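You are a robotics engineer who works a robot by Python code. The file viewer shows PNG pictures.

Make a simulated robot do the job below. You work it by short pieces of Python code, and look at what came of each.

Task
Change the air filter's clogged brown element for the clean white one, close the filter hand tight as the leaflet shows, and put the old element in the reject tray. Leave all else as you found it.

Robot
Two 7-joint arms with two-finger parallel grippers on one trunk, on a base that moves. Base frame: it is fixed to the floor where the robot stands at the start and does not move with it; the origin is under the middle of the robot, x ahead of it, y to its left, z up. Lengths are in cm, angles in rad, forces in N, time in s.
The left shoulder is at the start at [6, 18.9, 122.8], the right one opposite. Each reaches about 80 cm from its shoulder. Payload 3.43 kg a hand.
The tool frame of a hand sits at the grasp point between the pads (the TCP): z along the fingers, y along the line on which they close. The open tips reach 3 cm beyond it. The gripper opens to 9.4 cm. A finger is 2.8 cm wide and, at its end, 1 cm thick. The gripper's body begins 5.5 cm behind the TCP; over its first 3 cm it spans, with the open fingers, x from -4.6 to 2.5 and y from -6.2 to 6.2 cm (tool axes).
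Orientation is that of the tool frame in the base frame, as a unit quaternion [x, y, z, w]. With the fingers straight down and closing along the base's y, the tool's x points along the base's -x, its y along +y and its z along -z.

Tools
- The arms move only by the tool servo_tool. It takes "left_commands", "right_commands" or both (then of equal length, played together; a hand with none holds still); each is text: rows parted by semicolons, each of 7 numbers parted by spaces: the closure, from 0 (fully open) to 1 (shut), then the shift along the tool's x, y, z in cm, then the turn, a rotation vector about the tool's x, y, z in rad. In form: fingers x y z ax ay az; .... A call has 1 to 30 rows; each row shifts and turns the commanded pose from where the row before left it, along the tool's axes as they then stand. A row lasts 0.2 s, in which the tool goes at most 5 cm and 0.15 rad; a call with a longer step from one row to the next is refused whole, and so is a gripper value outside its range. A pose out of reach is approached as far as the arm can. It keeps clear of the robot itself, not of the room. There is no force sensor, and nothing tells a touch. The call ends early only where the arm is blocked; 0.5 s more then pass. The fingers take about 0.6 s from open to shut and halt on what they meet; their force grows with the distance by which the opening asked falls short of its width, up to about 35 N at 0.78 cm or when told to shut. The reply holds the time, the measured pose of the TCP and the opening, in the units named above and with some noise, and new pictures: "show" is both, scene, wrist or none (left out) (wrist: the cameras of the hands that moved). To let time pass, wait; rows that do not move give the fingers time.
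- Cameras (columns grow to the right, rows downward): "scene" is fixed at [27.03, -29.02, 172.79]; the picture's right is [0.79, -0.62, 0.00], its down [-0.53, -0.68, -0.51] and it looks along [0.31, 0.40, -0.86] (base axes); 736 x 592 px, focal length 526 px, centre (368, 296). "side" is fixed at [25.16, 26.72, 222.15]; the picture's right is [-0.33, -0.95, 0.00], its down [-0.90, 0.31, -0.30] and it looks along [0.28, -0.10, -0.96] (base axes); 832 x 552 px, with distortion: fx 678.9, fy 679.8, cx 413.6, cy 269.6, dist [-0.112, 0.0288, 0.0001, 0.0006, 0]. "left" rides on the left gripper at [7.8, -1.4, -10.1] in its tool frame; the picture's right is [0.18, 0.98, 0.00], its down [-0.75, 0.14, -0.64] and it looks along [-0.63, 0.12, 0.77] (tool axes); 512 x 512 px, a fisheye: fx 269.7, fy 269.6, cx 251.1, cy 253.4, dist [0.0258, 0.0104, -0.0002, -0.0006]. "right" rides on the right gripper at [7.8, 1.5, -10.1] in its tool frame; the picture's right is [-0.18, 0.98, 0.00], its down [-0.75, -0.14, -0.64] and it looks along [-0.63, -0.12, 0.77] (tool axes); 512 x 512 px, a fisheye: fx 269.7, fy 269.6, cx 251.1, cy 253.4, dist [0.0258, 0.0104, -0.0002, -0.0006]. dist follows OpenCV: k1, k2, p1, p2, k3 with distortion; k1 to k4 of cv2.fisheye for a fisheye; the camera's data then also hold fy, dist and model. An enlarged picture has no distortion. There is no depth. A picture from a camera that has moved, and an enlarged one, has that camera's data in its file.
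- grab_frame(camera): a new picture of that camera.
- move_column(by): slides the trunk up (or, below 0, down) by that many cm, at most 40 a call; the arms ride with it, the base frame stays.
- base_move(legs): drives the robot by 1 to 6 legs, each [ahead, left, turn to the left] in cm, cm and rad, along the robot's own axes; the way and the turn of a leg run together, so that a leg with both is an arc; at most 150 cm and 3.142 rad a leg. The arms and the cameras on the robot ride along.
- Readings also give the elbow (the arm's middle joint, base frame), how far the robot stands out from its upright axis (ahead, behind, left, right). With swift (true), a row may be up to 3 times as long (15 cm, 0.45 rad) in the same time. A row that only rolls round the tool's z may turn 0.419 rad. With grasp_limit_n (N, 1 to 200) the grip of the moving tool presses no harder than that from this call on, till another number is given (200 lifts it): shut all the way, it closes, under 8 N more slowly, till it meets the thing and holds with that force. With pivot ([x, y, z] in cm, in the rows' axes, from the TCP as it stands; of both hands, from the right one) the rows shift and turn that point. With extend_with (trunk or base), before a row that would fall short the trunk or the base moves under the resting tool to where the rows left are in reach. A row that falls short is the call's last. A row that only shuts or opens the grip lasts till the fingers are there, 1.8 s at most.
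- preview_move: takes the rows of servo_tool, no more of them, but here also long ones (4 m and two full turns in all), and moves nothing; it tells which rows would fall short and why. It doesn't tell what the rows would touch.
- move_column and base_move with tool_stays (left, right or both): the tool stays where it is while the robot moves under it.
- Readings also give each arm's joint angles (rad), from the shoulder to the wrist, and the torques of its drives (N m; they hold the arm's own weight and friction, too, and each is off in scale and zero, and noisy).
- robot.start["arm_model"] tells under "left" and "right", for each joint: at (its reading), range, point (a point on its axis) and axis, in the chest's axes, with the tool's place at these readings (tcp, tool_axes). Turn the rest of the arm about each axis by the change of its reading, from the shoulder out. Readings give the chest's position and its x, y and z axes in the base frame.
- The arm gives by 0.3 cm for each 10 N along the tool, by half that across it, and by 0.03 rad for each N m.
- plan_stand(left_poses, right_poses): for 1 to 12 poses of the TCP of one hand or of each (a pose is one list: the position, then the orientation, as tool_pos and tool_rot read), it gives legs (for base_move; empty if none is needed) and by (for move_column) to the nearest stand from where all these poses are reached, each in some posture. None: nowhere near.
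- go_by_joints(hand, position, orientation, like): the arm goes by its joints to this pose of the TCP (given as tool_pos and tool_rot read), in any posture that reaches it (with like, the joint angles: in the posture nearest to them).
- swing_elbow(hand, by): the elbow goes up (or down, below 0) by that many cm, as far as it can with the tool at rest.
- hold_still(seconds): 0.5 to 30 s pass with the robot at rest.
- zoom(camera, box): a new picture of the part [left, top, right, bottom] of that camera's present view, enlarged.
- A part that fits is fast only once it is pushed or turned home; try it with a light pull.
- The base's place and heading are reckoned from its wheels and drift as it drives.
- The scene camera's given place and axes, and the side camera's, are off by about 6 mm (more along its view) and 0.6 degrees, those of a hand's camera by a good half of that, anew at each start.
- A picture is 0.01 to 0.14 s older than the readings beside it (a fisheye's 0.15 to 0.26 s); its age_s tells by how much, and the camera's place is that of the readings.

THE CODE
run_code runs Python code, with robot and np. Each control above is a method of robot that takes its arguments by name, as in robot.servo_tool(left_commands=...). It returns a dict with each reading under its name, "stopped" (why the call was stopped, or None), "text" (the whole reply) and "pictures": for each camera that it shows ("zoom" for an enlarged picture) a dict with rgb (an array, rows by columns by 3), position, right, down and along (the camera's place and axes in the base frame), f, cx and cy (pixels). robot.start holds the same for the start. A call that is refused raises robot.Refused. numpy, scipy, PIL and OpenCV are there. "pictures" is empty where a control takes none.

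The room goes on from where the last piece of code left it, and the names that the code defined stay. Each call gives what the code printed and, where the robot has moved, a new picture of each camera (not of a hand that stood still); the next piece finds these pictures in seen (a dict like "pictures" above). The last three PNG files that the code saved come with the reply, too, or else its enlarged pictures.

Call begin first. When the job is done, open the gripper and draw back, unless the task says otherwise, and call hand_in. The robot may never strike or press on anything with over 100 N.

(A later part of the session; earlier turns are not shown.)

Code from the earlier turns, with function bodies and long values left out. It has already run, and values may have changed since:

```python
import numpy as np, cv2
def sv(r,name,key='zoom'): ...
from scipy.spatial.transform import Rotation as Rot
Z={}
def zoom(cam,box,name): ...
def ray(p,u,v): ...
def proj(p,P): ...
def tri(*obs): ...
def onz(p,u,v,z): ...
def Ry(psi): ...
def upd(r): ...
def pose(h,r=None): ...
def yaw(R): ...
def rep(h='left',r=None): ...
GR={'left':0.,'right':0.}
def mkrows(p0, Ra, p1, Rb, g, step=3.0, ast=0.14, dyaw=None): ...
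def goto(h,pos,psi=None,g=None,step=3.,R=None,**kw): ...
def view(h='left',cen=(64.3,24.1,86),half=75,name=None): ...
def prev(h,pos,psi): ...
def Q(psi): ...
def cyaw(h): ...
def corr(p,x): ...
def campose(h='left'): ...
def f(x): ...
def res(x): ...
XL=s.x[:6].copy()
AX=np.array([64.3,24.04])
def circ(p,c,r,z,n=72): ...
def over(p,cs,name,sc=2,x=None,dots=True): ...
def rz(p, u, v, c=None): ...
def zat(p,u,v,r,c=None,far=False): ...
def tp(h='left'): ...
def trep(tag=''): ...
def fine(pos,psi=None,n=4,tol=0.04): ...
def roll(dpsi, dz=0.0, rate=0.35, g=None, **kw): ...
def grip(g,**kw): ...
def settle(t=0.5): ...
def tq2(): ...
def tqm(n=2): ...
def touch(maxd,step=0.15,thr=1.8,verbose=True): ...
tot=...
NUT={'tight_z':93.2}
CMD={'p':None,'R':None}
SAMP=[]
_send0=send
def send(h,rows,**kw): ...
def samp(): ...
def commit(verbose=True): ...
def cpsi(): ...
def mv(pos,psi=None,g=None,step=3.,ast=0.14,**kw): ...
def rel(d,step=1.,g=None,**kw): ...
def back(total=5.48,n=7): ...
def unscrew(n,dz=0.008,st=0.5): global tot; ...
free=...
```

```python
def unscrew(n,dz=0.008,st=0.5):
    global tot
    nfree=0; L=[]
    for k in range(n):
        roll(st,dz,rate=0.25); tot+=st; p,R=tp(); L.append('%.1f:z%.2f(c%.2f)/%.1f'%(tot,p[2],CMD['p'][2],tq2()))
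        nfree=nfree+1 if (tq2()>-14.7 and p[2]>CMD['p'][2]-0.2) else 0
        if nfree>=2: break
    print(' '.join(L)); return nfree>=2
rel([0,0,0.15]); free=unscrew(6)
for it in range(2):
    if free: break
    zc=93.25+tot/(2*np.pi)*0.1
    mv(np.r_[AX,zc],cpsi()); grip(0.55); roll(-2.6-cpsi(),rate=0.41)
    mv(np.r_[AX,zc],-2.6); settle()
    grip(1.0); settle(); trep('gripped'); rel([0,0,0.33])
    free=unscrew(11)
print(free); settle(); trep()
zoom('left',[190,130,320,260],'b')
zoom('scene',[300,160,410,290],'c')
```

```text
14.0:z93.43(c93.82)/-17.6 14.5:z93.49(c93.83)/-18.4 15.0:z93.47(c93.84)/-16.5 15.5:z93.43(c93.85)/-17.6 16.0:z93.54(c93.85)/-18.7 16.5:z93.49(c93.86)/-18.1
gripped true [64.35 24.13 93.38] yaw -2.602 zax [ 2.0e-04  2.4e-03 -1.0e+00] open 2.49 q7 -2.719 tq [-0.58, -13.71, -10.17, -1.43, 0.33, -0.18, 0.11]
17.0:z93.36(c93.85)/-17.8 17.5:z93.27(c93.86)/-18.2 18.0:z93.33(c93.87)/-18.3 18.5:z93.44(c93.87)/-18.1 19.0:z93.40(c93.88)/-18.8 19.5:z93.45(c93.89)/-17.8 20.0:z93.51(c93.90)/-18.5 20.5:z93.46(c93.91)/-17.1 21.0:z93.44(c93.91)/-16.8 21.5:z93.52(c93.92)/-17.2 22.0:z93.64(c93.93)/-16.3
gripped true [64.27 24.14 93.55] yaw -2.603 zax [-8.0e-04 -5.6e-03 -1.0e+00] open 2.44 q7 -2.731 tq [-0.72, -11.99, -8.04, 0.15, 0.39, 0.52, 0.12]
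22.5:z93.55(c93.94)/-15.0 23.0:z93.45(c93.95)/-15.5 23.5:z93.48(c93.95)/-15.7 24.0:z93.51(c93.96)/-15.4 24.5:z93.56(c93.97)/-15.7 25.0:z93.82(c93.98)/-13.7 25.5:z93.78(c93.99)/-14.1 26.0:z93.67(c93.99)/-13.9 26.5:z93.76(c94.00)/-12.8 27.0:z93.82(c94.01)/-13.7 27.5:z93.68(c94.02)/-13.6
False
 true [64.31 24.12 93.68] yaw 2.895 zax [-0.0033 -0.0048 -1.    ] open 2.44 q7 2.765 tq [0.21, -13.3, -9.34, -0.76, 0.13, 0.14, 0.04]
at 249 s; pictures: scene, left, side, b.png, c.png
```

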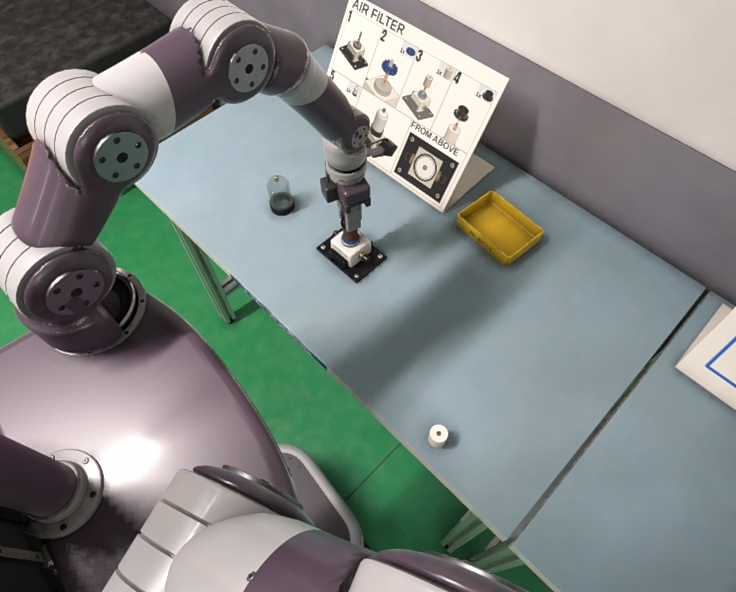

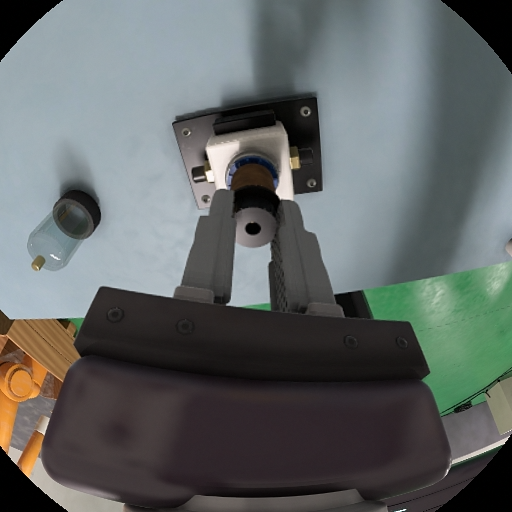

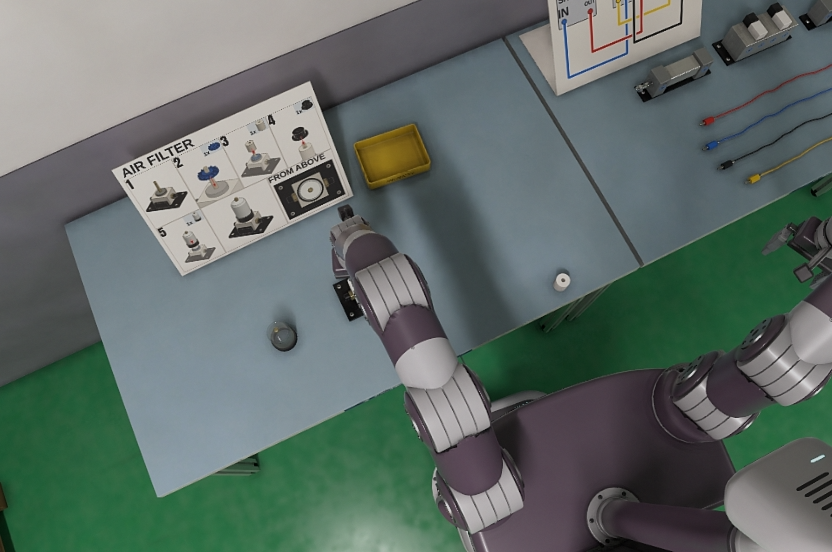

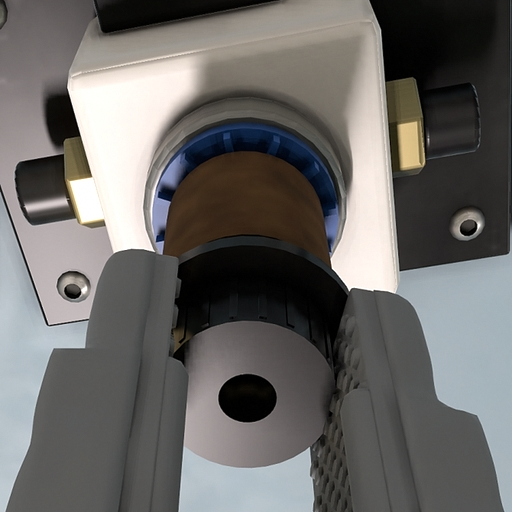

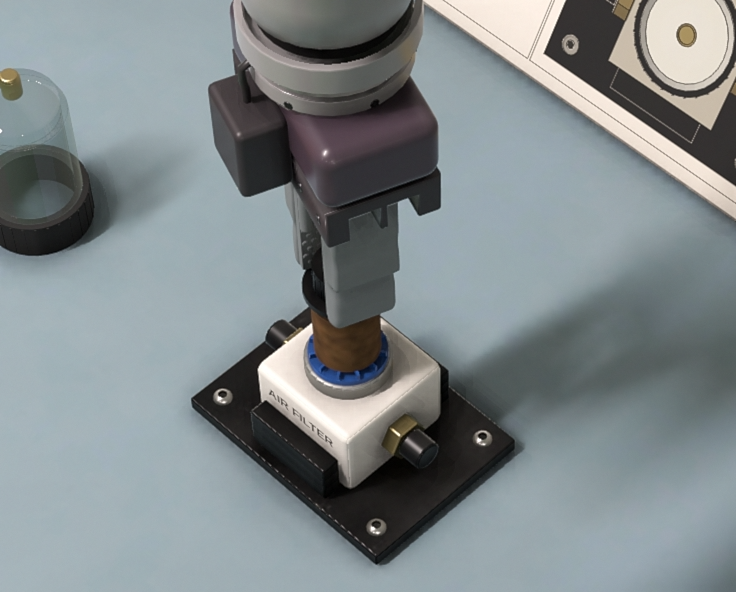

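```python
NUT.update(ref=Z['b'],free_yaw=0.4,free_z=93.53)
rel([0,0,0.5],step=0.25); trep()
if tq2()>-16:
    rel([0,0,1.0],step=0.33); trep()
    if tq2()>-16:
        rel([0,0,3],step=1); settle(); trep()
roll(-2.5); settle(); trep()
zoom('left',[190,100,320,230],'b')
zoom('scene',[300,160,410,290],'c')
```

```text
true [64.32 24.04 94.27] yaw 2.894 zax [-0.0022 -0.0059 -1.    ] open 2.44 q7 2.763 tq [-0.16, -13.04, -9.45, -1.42, 0.1, 0.22, 0.07]
 true [64.23 24.24 95.22] yaw 2.895 zax [-0.002  -0.0039 -1.    ] open 2.44 q7 2.763 tq [-0.14, -12.98, -9.8, -0.65, 0.15, 0.21, 0.14]
 true [64.41 24.   98.22] yaw 2.895 zax [-0.003 -0.006 -1.   ] open 2.44 q7 2.768 tq [0.59, -13.1, -9.78, -1.1, 0.16, 0.13, 0.09]
 true [64.49 23.95 98.28] yaw 0.406 zax [-7.e-04 -4.e-03 -1.e+00] open 2.44 q7 0.276 tq [-0.02, -13.2, -9.54, -1.07, 0.14, 0.07, 0.15]
at 255 s; pictures: scene, left, side, b.png, c.png
```

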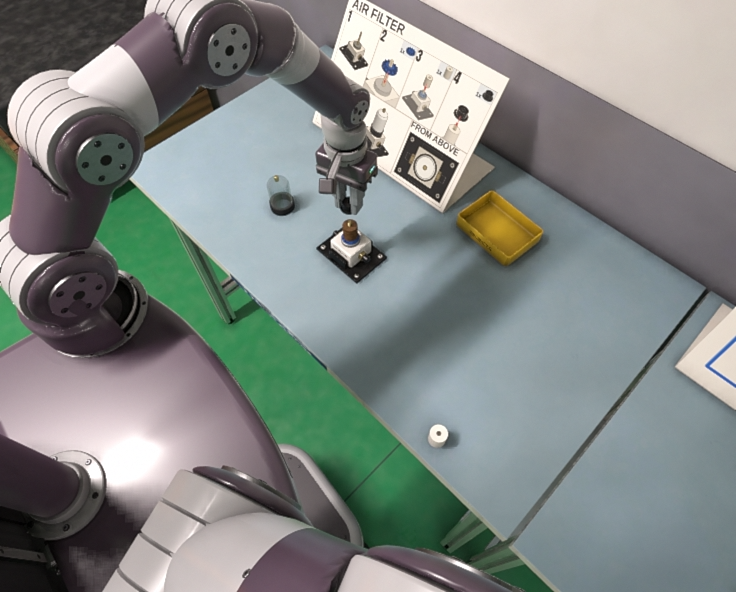

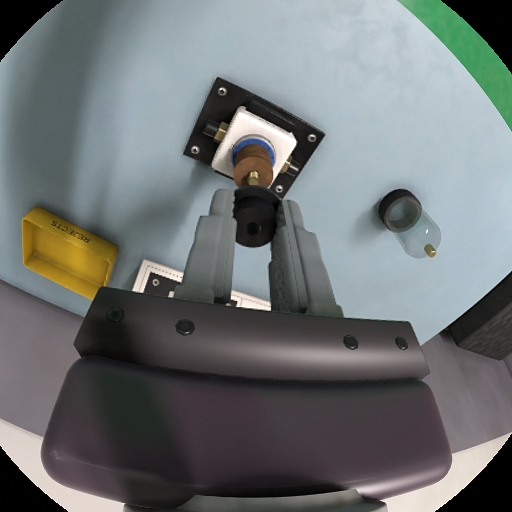

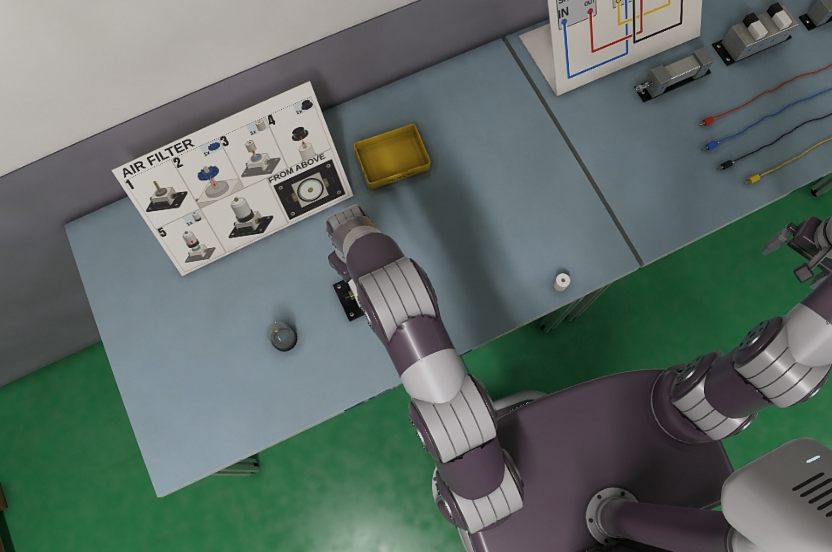

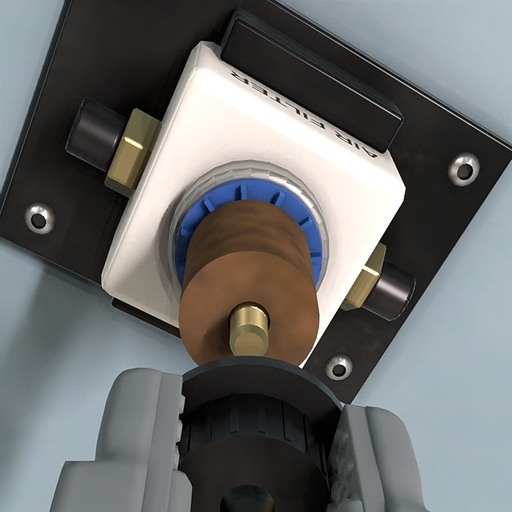

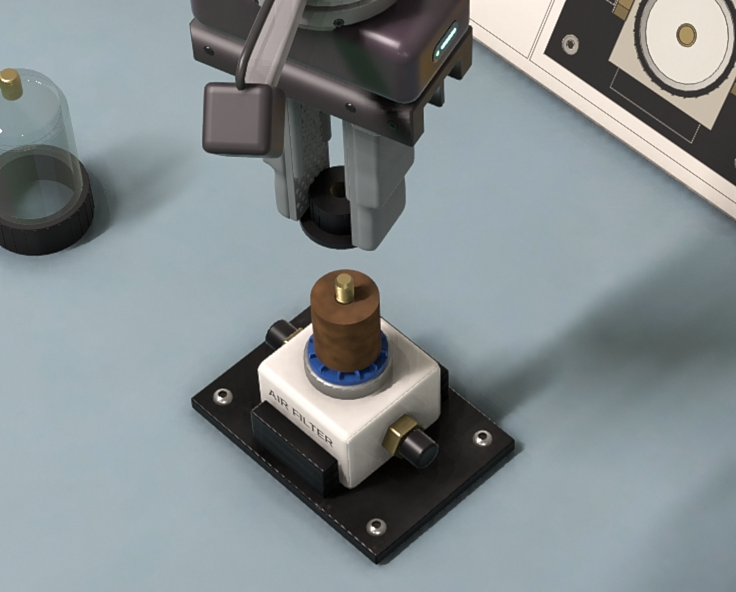

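```python
mv([58,8,98],0.4); mv([58,8,84.3],0.4,step=2); settle(); trep()
print(touch(2.0,step=0.12,thr=1.5)); settle(); p,R=trep()
NUT.update(park=p.copy(),park_cmd=CMD['p'].copy())
zoom('left',[190,130,320,260],'a')
rel([0,0,0.12]); grip(0.5); settle(); zoom('left',[190,130,320,260],'b'); trep()
rel([0,0,5],step=1.5); settle(); z=view(cen=(58,8,80.5),half=45,name='c'); trep()
```

```text
true [57.97  7.95 83.95] yaw 0.397 zax [-0.0014 -0.0058 -1.    ] open 2.44 q7 0.653 tq [0.47, -12.56, -8.08, 0.71, 0.12, 0.18, 0.14]
  d 0.12 [57.88  7.95 83.89] f -0.02
  d 0.24 [57.91  7.86 83.82] f 0.12
  d 0.36 [57.99  7.77 83.61] f -0.07
  d 0.48 [57.92  7.91 83.44] f -0.41
  d 0.60 [57.87  8.01 83.35] f -0.24
  d 0.72 [58.06  7.85 83.43] f 0.08
  d 0.84 [58.06  7.84 83.41] f 0.69
  d 0.96 [58.06  7.83 83.41] f 1.92
(True, 0.96)
 true [58.07  7.83 83.41] yaw 0.397 zax [-4.0e-04 -3.4e-03 -1.0e+00] open 2.44 q7 0.654 tq [-0.44, -11.24, -6.91, 0.42, 0.18, -0.05, 0.11]
 true [58.1   7.9  83.23] yaw 0.395 zax [-0.0019 -0.0037 -1.    ] open 4.72 q7 0.654 tq [0.33, -12.58, -7.92, 0.71, 0.12, 0.09, 0.08]
 true [58.01  7.91 88.06] yaw 0.397 zax [-0.0023 -0.0064 -1.    ] open 4.72 q7 0.658 tq [0.04, -12.08, -8.28, -0.02, 0.16, 0.18, 0.06]
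at 268 s; pictures: scene, left, side, a.png, b.png, c.png
```

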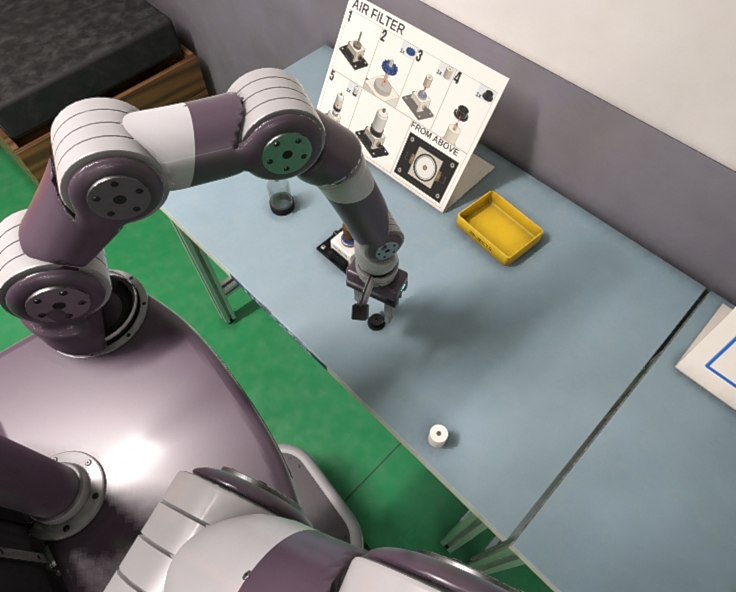

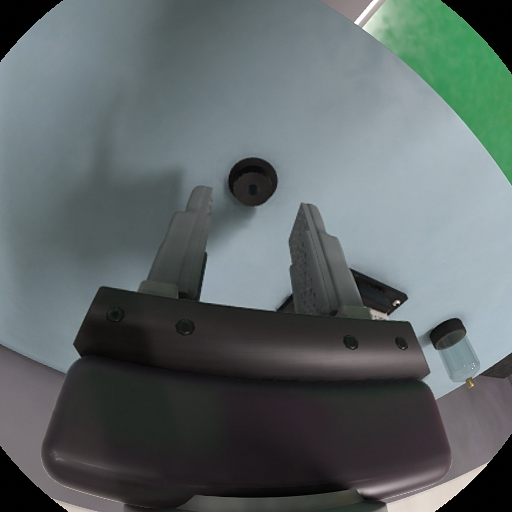

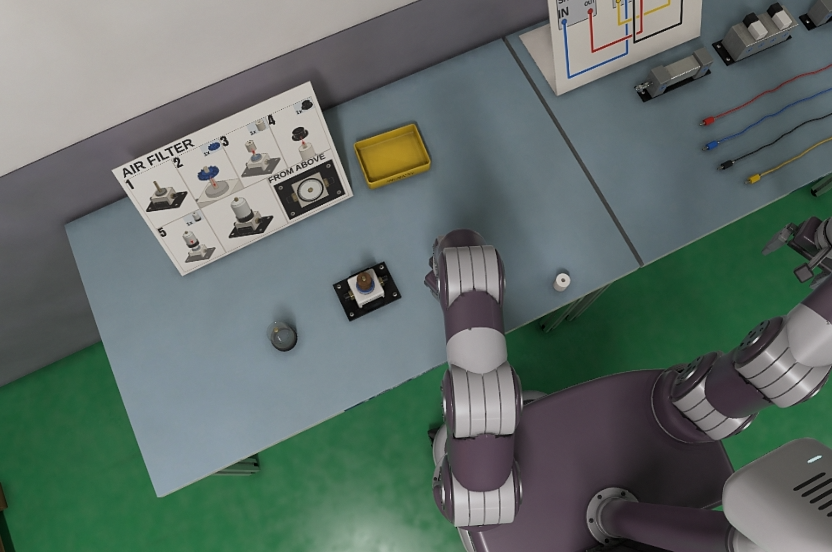

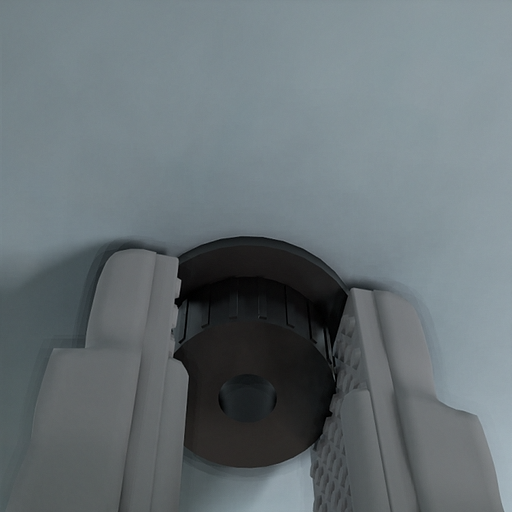

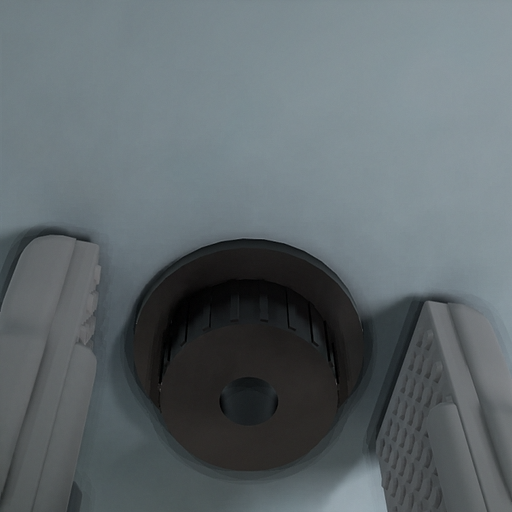

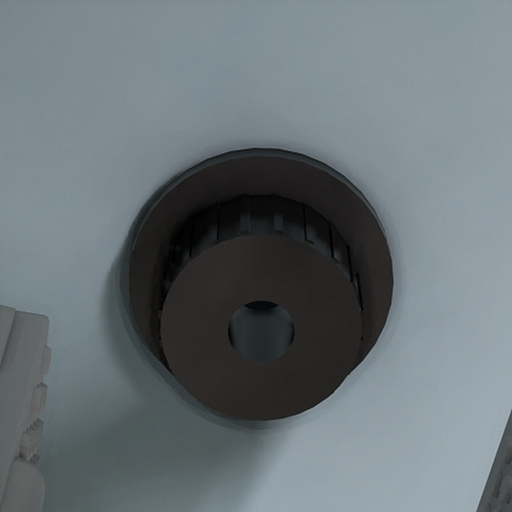

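```python
def resync(n=3):
    SAMP.clear()
    for k in range(n):
        roll(0.15*(1 if k%2==0 else -1),rate=0.2); samp()
    if n%2: roll(-0.15,rate=0.2); samp()
    commit()
mv([58,8,97],0.4); mv(np.r_[AX,96],0.0,g=0.4); resync(5); mv(np.r_[AX,96],0.0); settle(); trep()
e0=zoom('left',[200,140,310,250],'a')
mv(np.r_[AX,90.7],0.0,step=1.0); settle(); trep()
grip(1.0,grasp_limit_n=15); settle(); trep('gripped')
e1=zoom('left',[190,130,320,260],'b')
zoom('scene',[300,160,410,290],'c')
```

```text
commit n 6 [-0.058 -0.101 -0.307] sd [0.079 0.054 0.079] [-0.0018  0.0012 -0.0007] sd [0.0016 0.0016 0.0017]
 true [64.39 24.11 96.07] yaw -0.002 zax [ 0.001  -0.0029 -1.    ] open 5.6 q7 -0.129 tq [0.25, -13.39, -9.43, -0.68, 0.14, 0.16, 0.08]
 true [64.29 24.08 90.73] yaw -0.002 zax [-8.0e-04 -3.4e-03 -1.0e+00] open 5.6 q7 -0.129 tq [0.58, -13.39, -9.3, -0.68, 0.15, 0.19, 0.1]
gripped true [64.35 24.08 90.73] yaw -0.003 zax [-9.0e-04 -3.3e-03 -1.0e+00] open 2.85 q7 -0.131 tq [1.1, -12.45, -7.77, -0.09, -0.01, 0.57, 0.06]
at 281 s; pictures: scene, left, side, a.png, b.png, c.png
```

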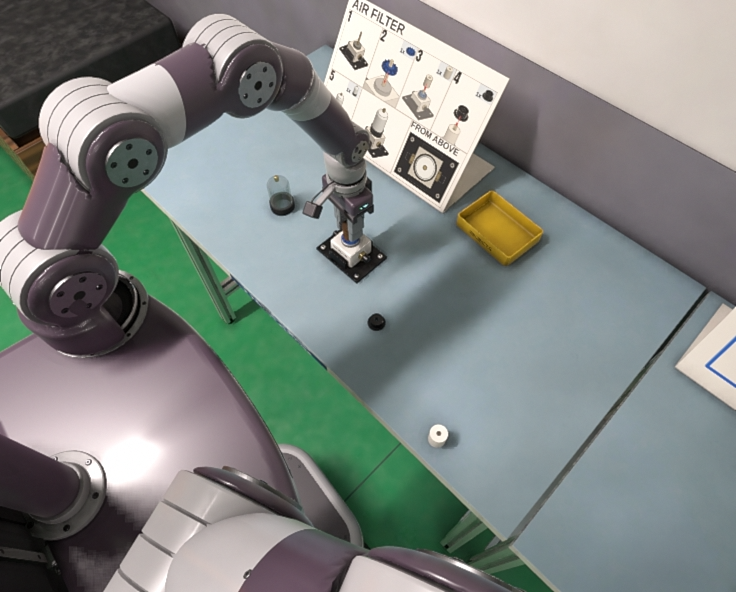

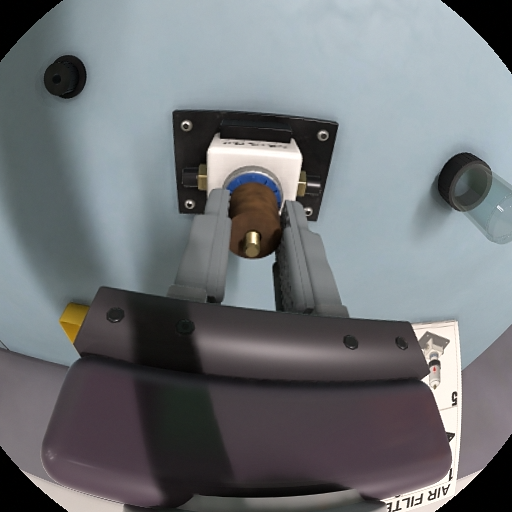

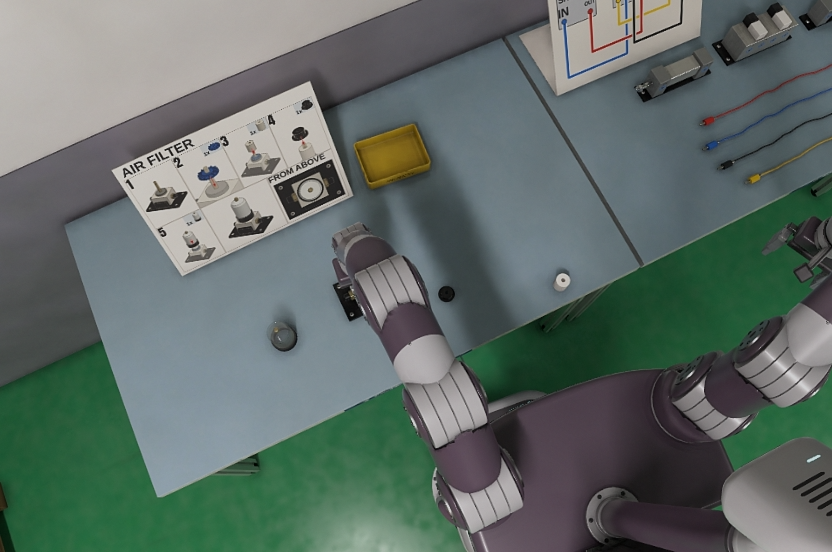

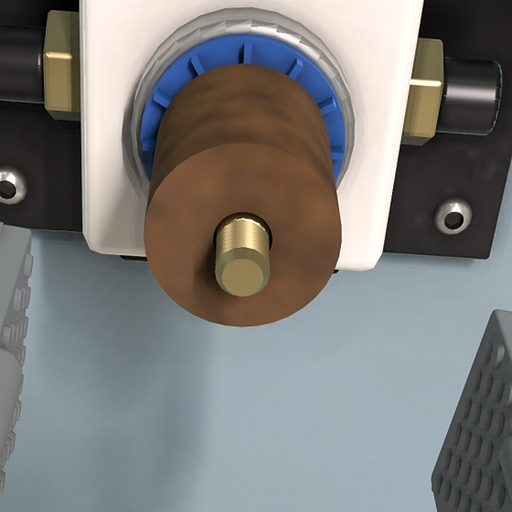

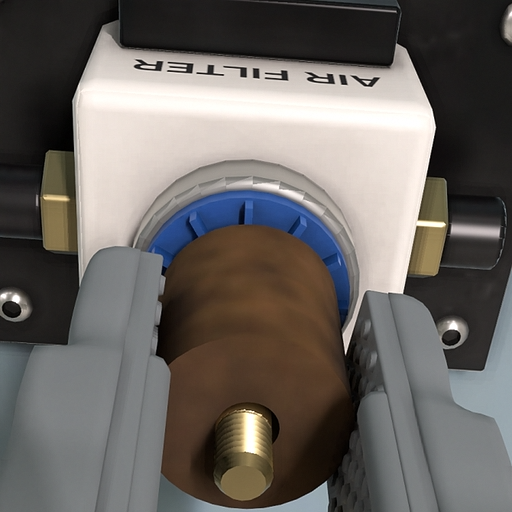

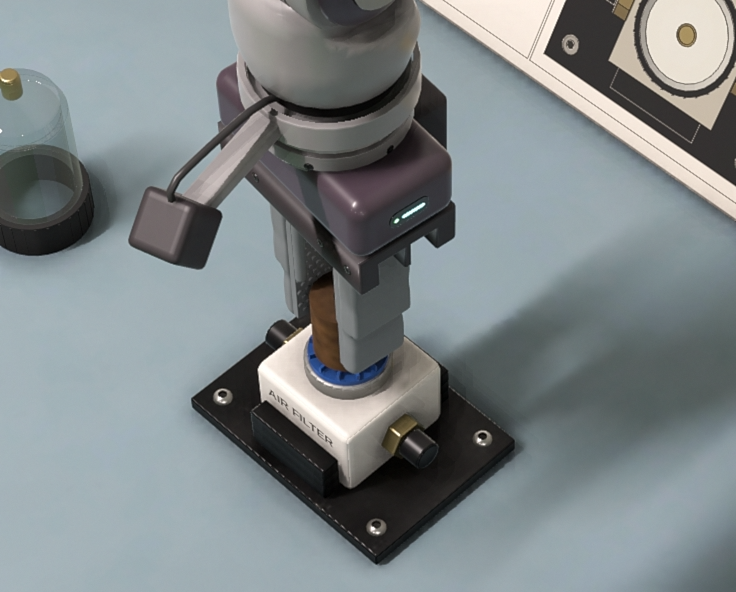

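```python
rel([0,-0.06,0.5],step=0.3); trep()
for k in range(3):
    rel([0,0,1.4],step=0.5); trep()
    if tq2()<-18: break
settle(); e2=zoom('left',[190,130,320,260],'a'); trep()
rel([0,0,2.0],step=1); settle(); trep()
e3=zoom('left',[190,130,320,260],'b')
zoom('scene',[300,160,410,290],'c')
```

```text
true [64.22 24.07 91.24] yaw -0.003 zax [-0.0024 -0.0029 -1.    ] open 2.85 q7 -0.129 tq [0.4, -13.62, -9.48, -0.51, 0.13, 0.2, 0.06]
 true [64.38 23.86 92.58] yaw -0.003 zax [-0.0082 -0.0047 -1.    ] open 2.85 q7 -0.127 tq [-0.06, -14.15, -11.08, -2.28, 0.06, -0.43, 0.1]
 true [64.22 24.1  94.01] yaw -0.002 zax [-0.0033 -0.0049 -1.    ] open 2.85 q7 -0.133 tq [1.17, -13.95, -10.9, -1.92, -0.02, -0.28, 0.15]
 true [64.29 24.14 95.34] yaw -0.001 zax [-0.0017 -0.002  -1.    ] open 2.85 q7 -0.127 tq [-0.36, -13.1, -9.76, -1.21, 0.14, 0.2, 0.11]
 true [64.3  24.14 95.35] yaw -0.001 zax [-0.002  -0.0022 -1.    ] open 2.85 q7 -0.127 tq [0.18, -13.64, -9.24, -0.97, 0.09, 0.23, 0.05]
 true [64.36 23.99 97.41] yaw -0.002 zax [-0.0027 -0.0014 -1.    ] open 2.85 q7 -0.127 tq [0.43, -13.15, -9.32, -1.24, 0.16, 0.23, 0.15]
at 287 s; pictures: scene, left, side, a.png, b.png, c.png
```

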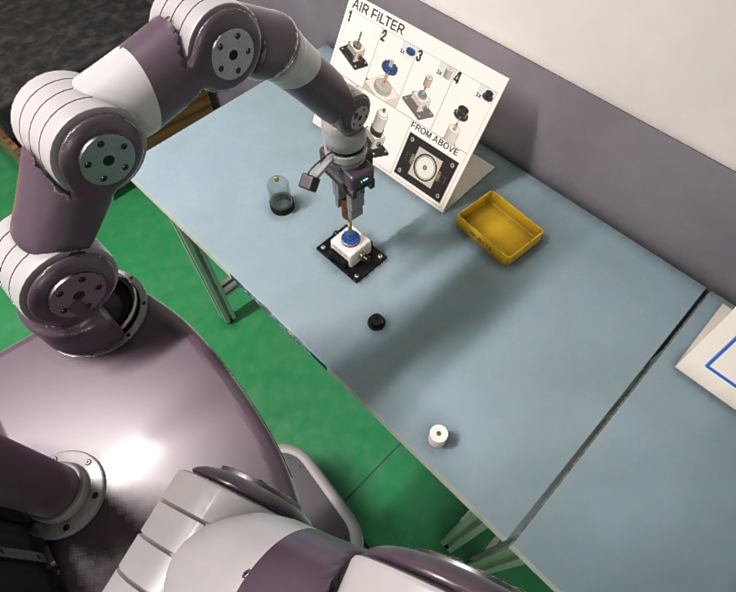

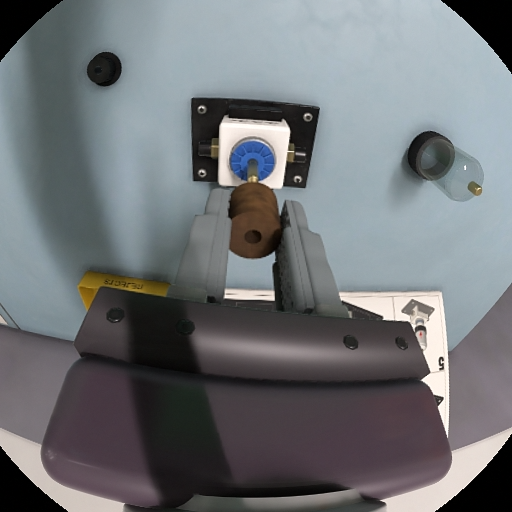

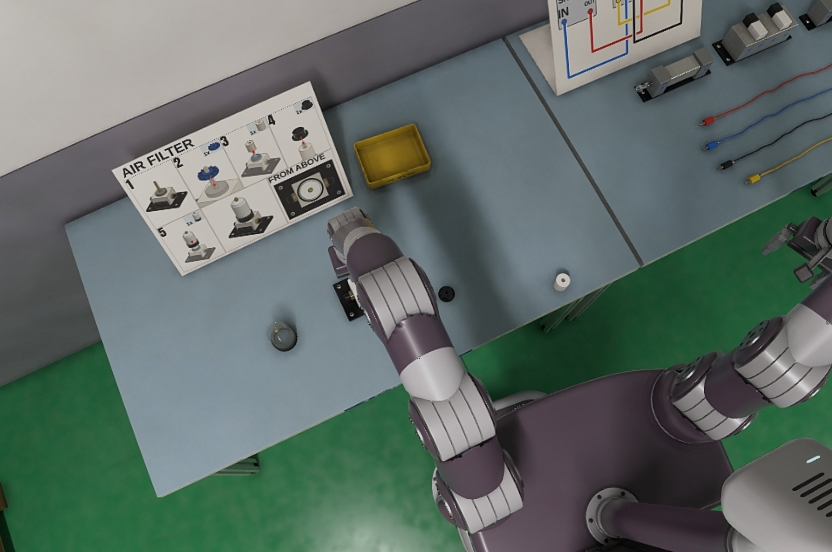

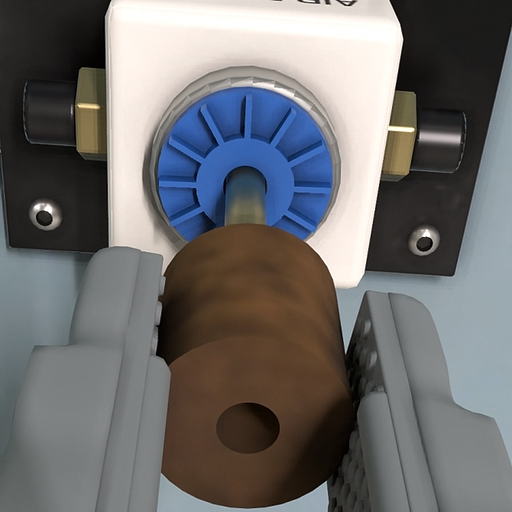

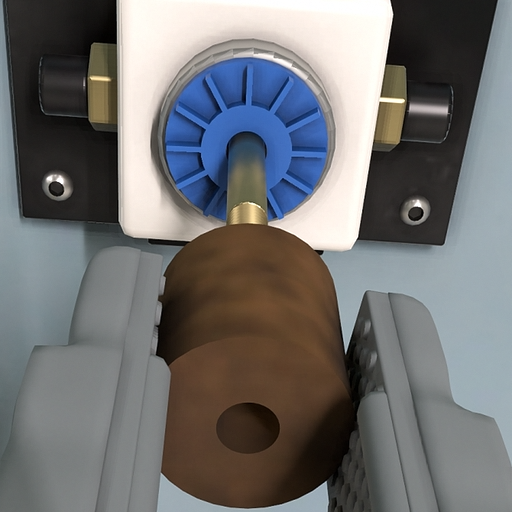

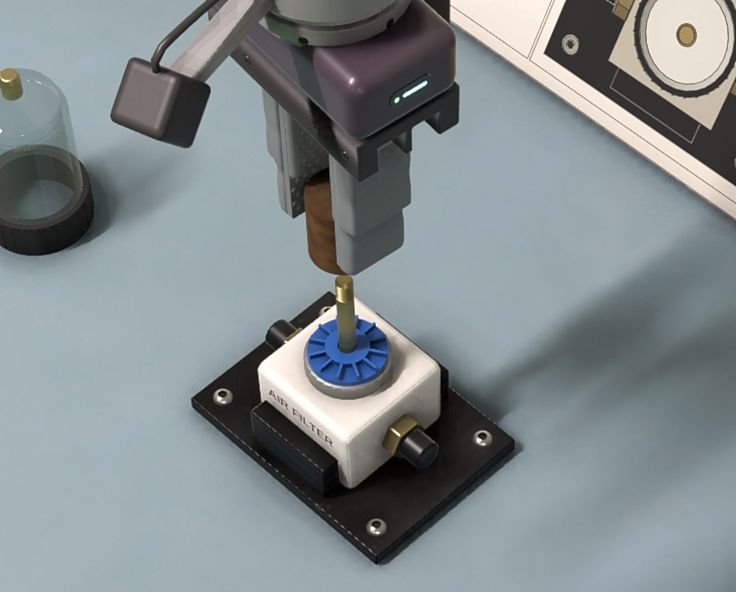

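```python
mv([64,-2,97.4],0.0); mv([64,-2,85.3],0.0,step=2); settle(); trep()
print(touch(2.0,step=0.12,thr=1.5)); settle(); p,R=trep()
OLD={'park':p.copy()}
zoom('left',[190,130,320,260],'a')
rel([0,0,0.1]); grip(0.4); rel([0,0,8],step=2)
mv([52.7,-16.5,92],0.0); settle(); trep()
w1=view(cen=(52.7,-16.5,82),half=45,name='b')
mv([52.7,-16.5,92],-1.57); settle(); trep()
w2=view(cen=(52.7,-16.5,82),half=45,name='c')
```

```text
true [64.23 -1.99 85.34] yaw -0.003 zax [-2.e-03 -9.e-04 -1.e+00] open 2.86 q7 0.431 tq [-0.03, -15.57, -9.35, -0.87, 0.16, 0.15, 0.08]
  d 0.12 [64.21 -2.04 85.14] f -0.05
  d 0.24 [64.16 -2.13 85.04] f -0.31
  d 0.36 [64.16 -2.05 84.99] f -0.16
  d 0.48 [64.23 -2.06 84.88] f -0.44
  d 0.60 [64.05 -2.   84.71] f -0.20
  d 0.72 [64.11 -2.16 84.61] f -0.22
  d 0.84 [64.05 -2.03 84.46] f -0.29
  d 0.96 [64.14 -2.06 84.29] f -0.12
  d 1.08 [64.16 -2.07 84.26] f 0.16
  d 1.20 [64.21 -2.06 84.35] f 2.01
(True, 1.2000000000000002)
 true [64.21 -2.06 84.34] yaw -0.002 zax [ 0.0022 -0.0016 -1.    ] open 2.86 q7 0.433 tq [0.42, -12.83, -8.13, -0.13, 0.19, 0.18, 0.08]
 true [ 52.83 -16.59  91.92] yaw -0.003 zax [-0.0011 -0.0024 -1.    ] open 5.67 q7 0.815 tq [0.77, -14.3, -10.17, -1.41, 0.31, 0.13, 0.1]
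 true [ 52.83 -16.57  91.95] yaw -1.566 zax [-7.0e-04  4.1e-03 -1.0e+00] open 5.67 q7 -0.74 tq [0.23, -14.71, -9.52, -1.06, 0.12, 0.15, 0.14]
at 306 s; pictures: scene, left, side, a.png, b.png, c.png
```

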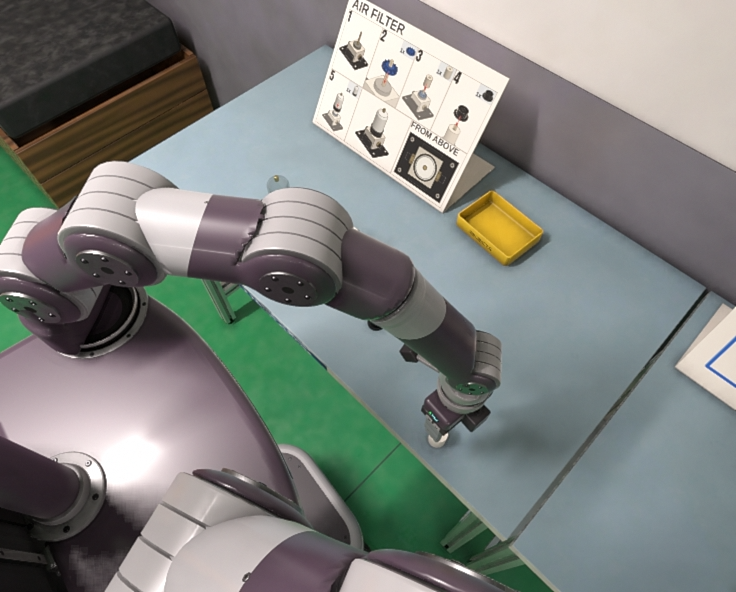

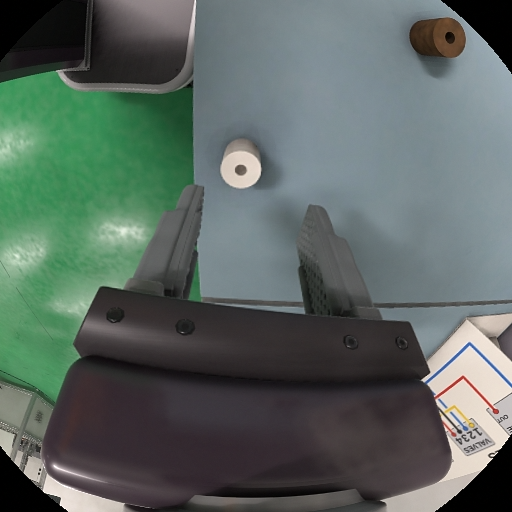

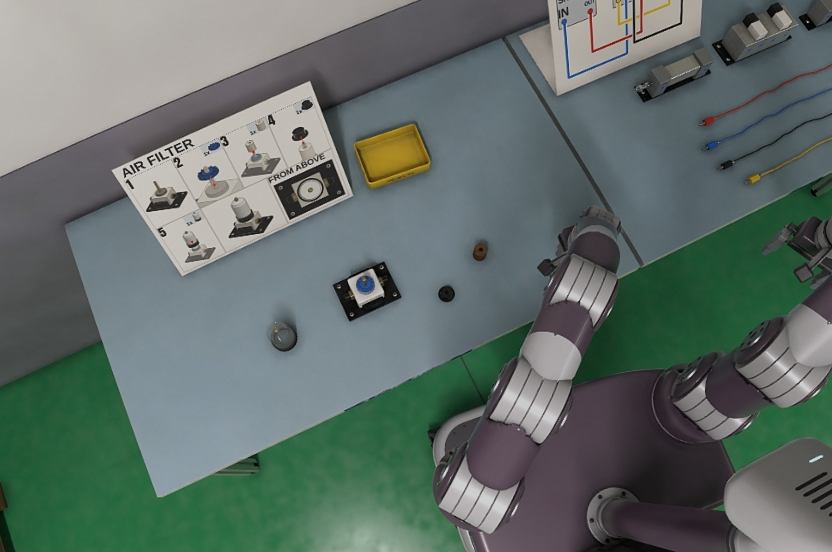

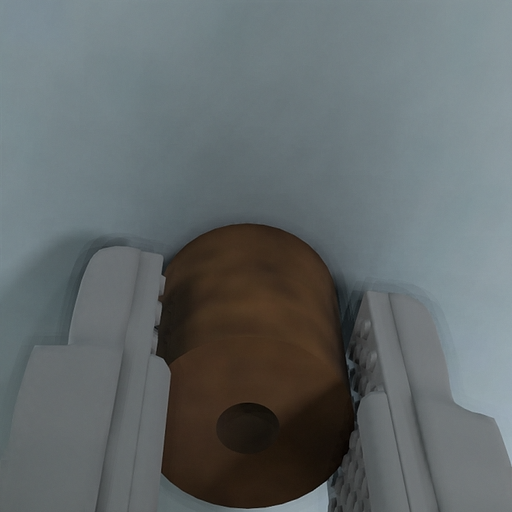

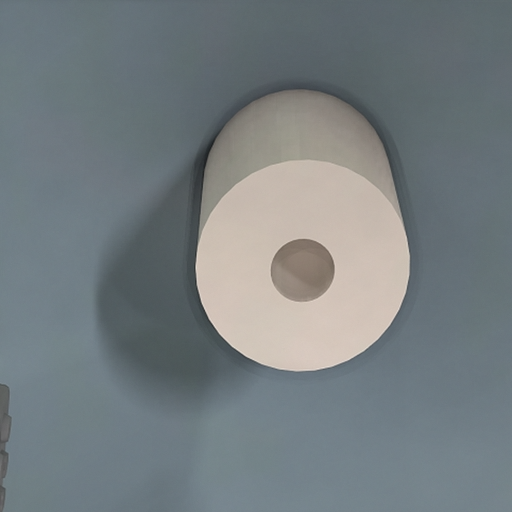

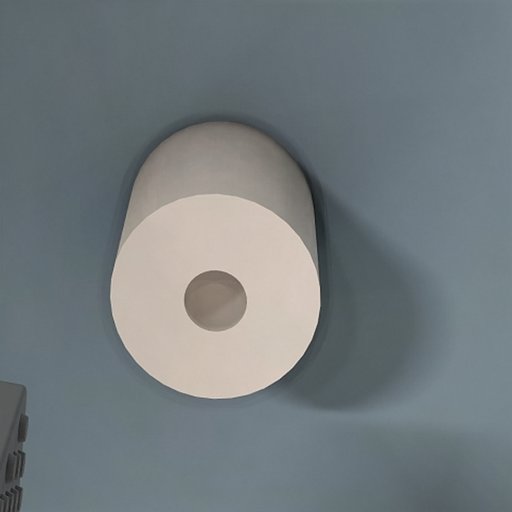

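```python
W,err=tri((corr(w1,XL),303,270),(corr(w2,XL),215.5,300)); print(W,err, onz(corr(w1,XL),303,270,83.1),onz(corr(w2,XL),215.5,300,83.1))
resync(3)
mv([W[0],W[1],90],-1.57); mv([W[0],W[1],84.3],-1.57,step=1.5); settle(); trep()
zoom('left',[190,130,320,260],'a')
grip(1.0,grasp_limit_n=8); settle(); trep('g1'); zoom('left',[190,130,320,260],'b')
grip(0.45); mv([W[0],W[1],84.3],0.0); settle(); trep()
zoom('left',[190,130,320,260],'c')
```

```text
[ 51.83 -16.19  82.95] [0.05, 0.05] [ 51.73 -16.18  83.1 ] [ 51.87 -16.16  83.1 ]
commit n 4 [0.106 0.036 0.034] sd [0.035 0.054 0.033] [0.0007 0.0006 0.    ] sd [0.0008 0.0015 0.0016]
 true [ 51.77 -16.31  84.23] yaw -1.571 zax [ 0.0024 -0.0011 -1.    ] open 5.67 q7 -0.733 tq [0.22, -14.67, -9.35, -0.36, 0.15, 0.18, 0.06]
g1 true [ 51.63 -16.35  84.23] yaw -1.572 zax [-1.0e-04  3.7e-03 -1.0e+00] open 2.9 q7 -0.731 tq [0.25, -14.94, -9.19, -0.96, 0.16, 0.18, 0.09]
 true [ 51.88 -16.28  84.29] yaw 0.003 zax [ 7.0e-04 -1.1e-03 -1.0e+00] open 5.19 q7 0.834 tq [0.56, -14.66, -9.21, -0.74, 0.18, 0.19, 0.05]
at 318 s; pictures: scene, left, side, a.png, b.png, c.png
```

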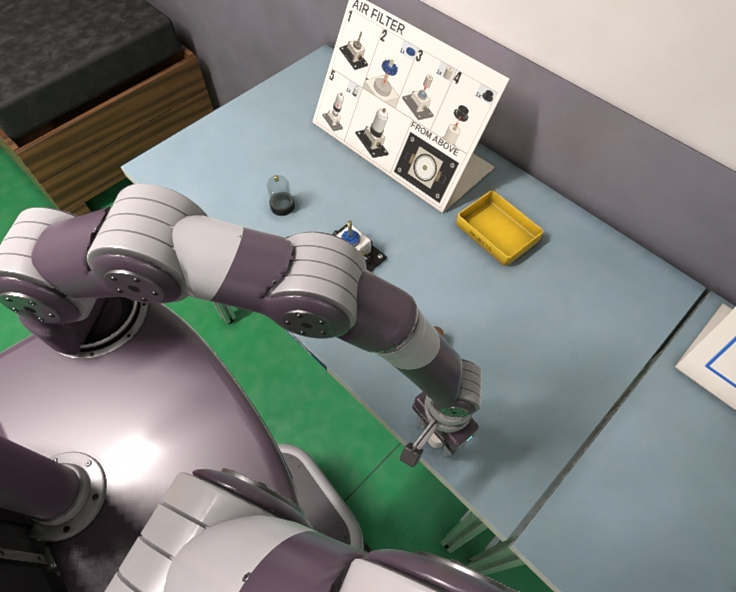

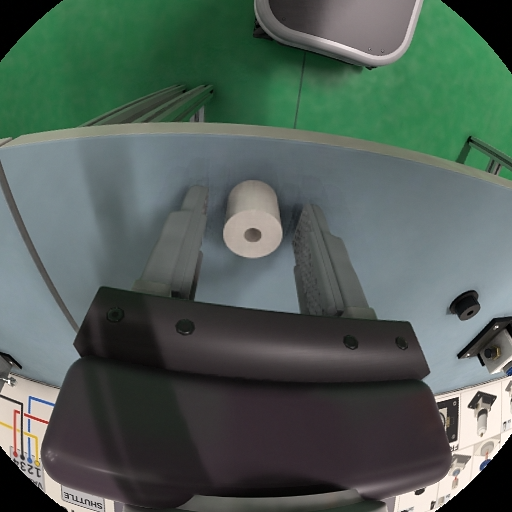

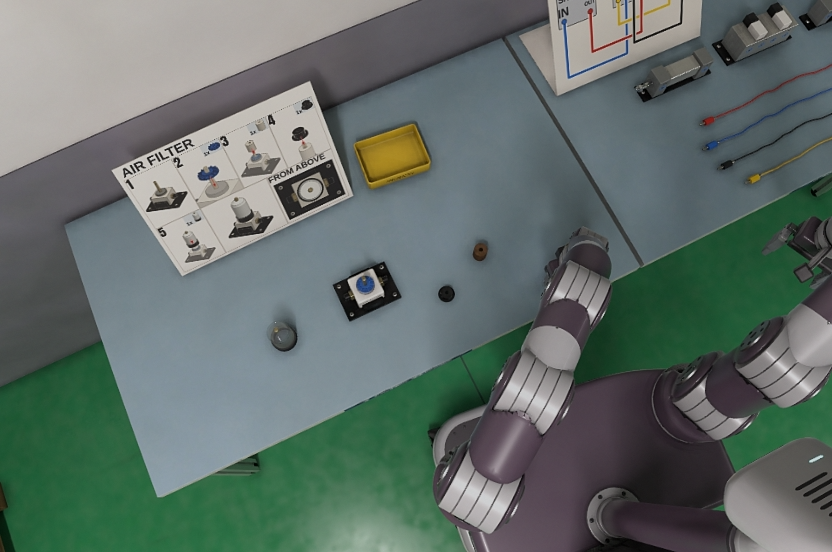

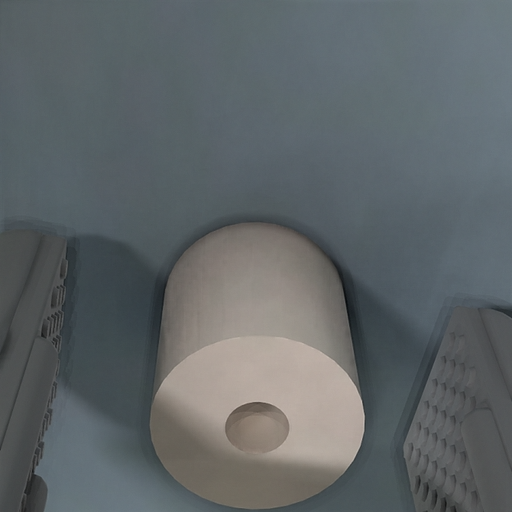

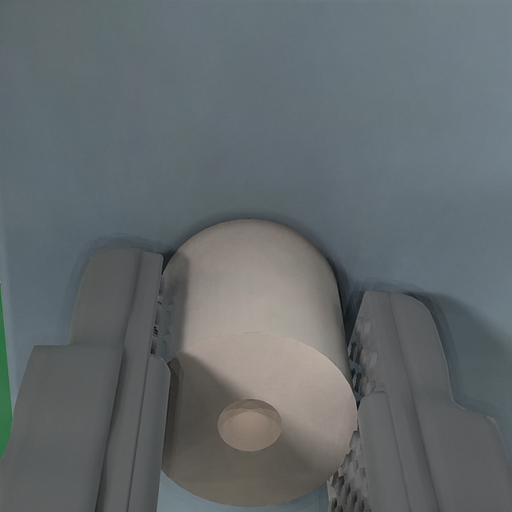

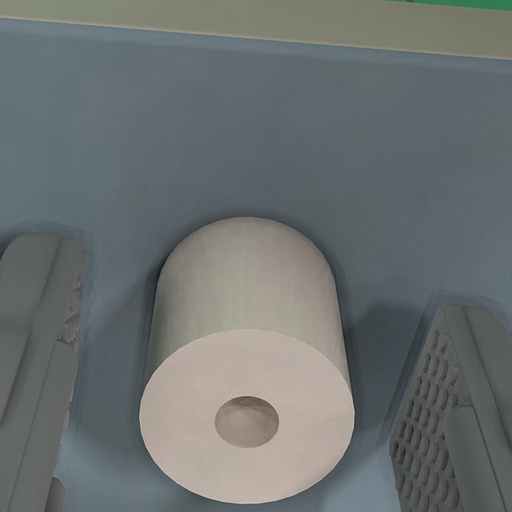

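```python
rel([-0.08,0,0]); settle(); grip(1.0,grasp_limit_n=20); settle(); trep('gripped')
zoom('left',[190,130,320,260],'a')
rel([0,0,3],step=1); mv([W[0],W[1],99],0.0); mv(np.r_[AX,99],0.0); resync(5); mv(np.r_[AX,97.4],0.0,step=1); settle(); trep()
f3=zoom('left',[190,130,320,260],'b')
zoom('scene',[300,160,410,290],'c')
```

```text
gripped true [ 51.71 -16.29  84.21] yaw 0.003 zax [-0.0016  0.0025 -1.    ] open 2.86 q7 0.838 tq [0.24, -15.16, -9.05, -0.57, 0.11, 0.13, 0.06]
commit n 6 [ 0.03  -0.088 -0.018] sd [0.066 0.065 0.082] [-0.0007 -0.0012 -0.0002] sd [0.0012 0.0015 0.0008]
 true [64.31 24.06 97.32] yaw 0.000 zax [-3.0e-04  1.5e-03 -1.0e+00] open 2.86 q7 -0.119 tq [0.44, -13.17, -9.75, -0.88, 0.17, 0.1, 0.09]
at 332 s; pictures: scene, left, side, a.png, b.png, c.png
```

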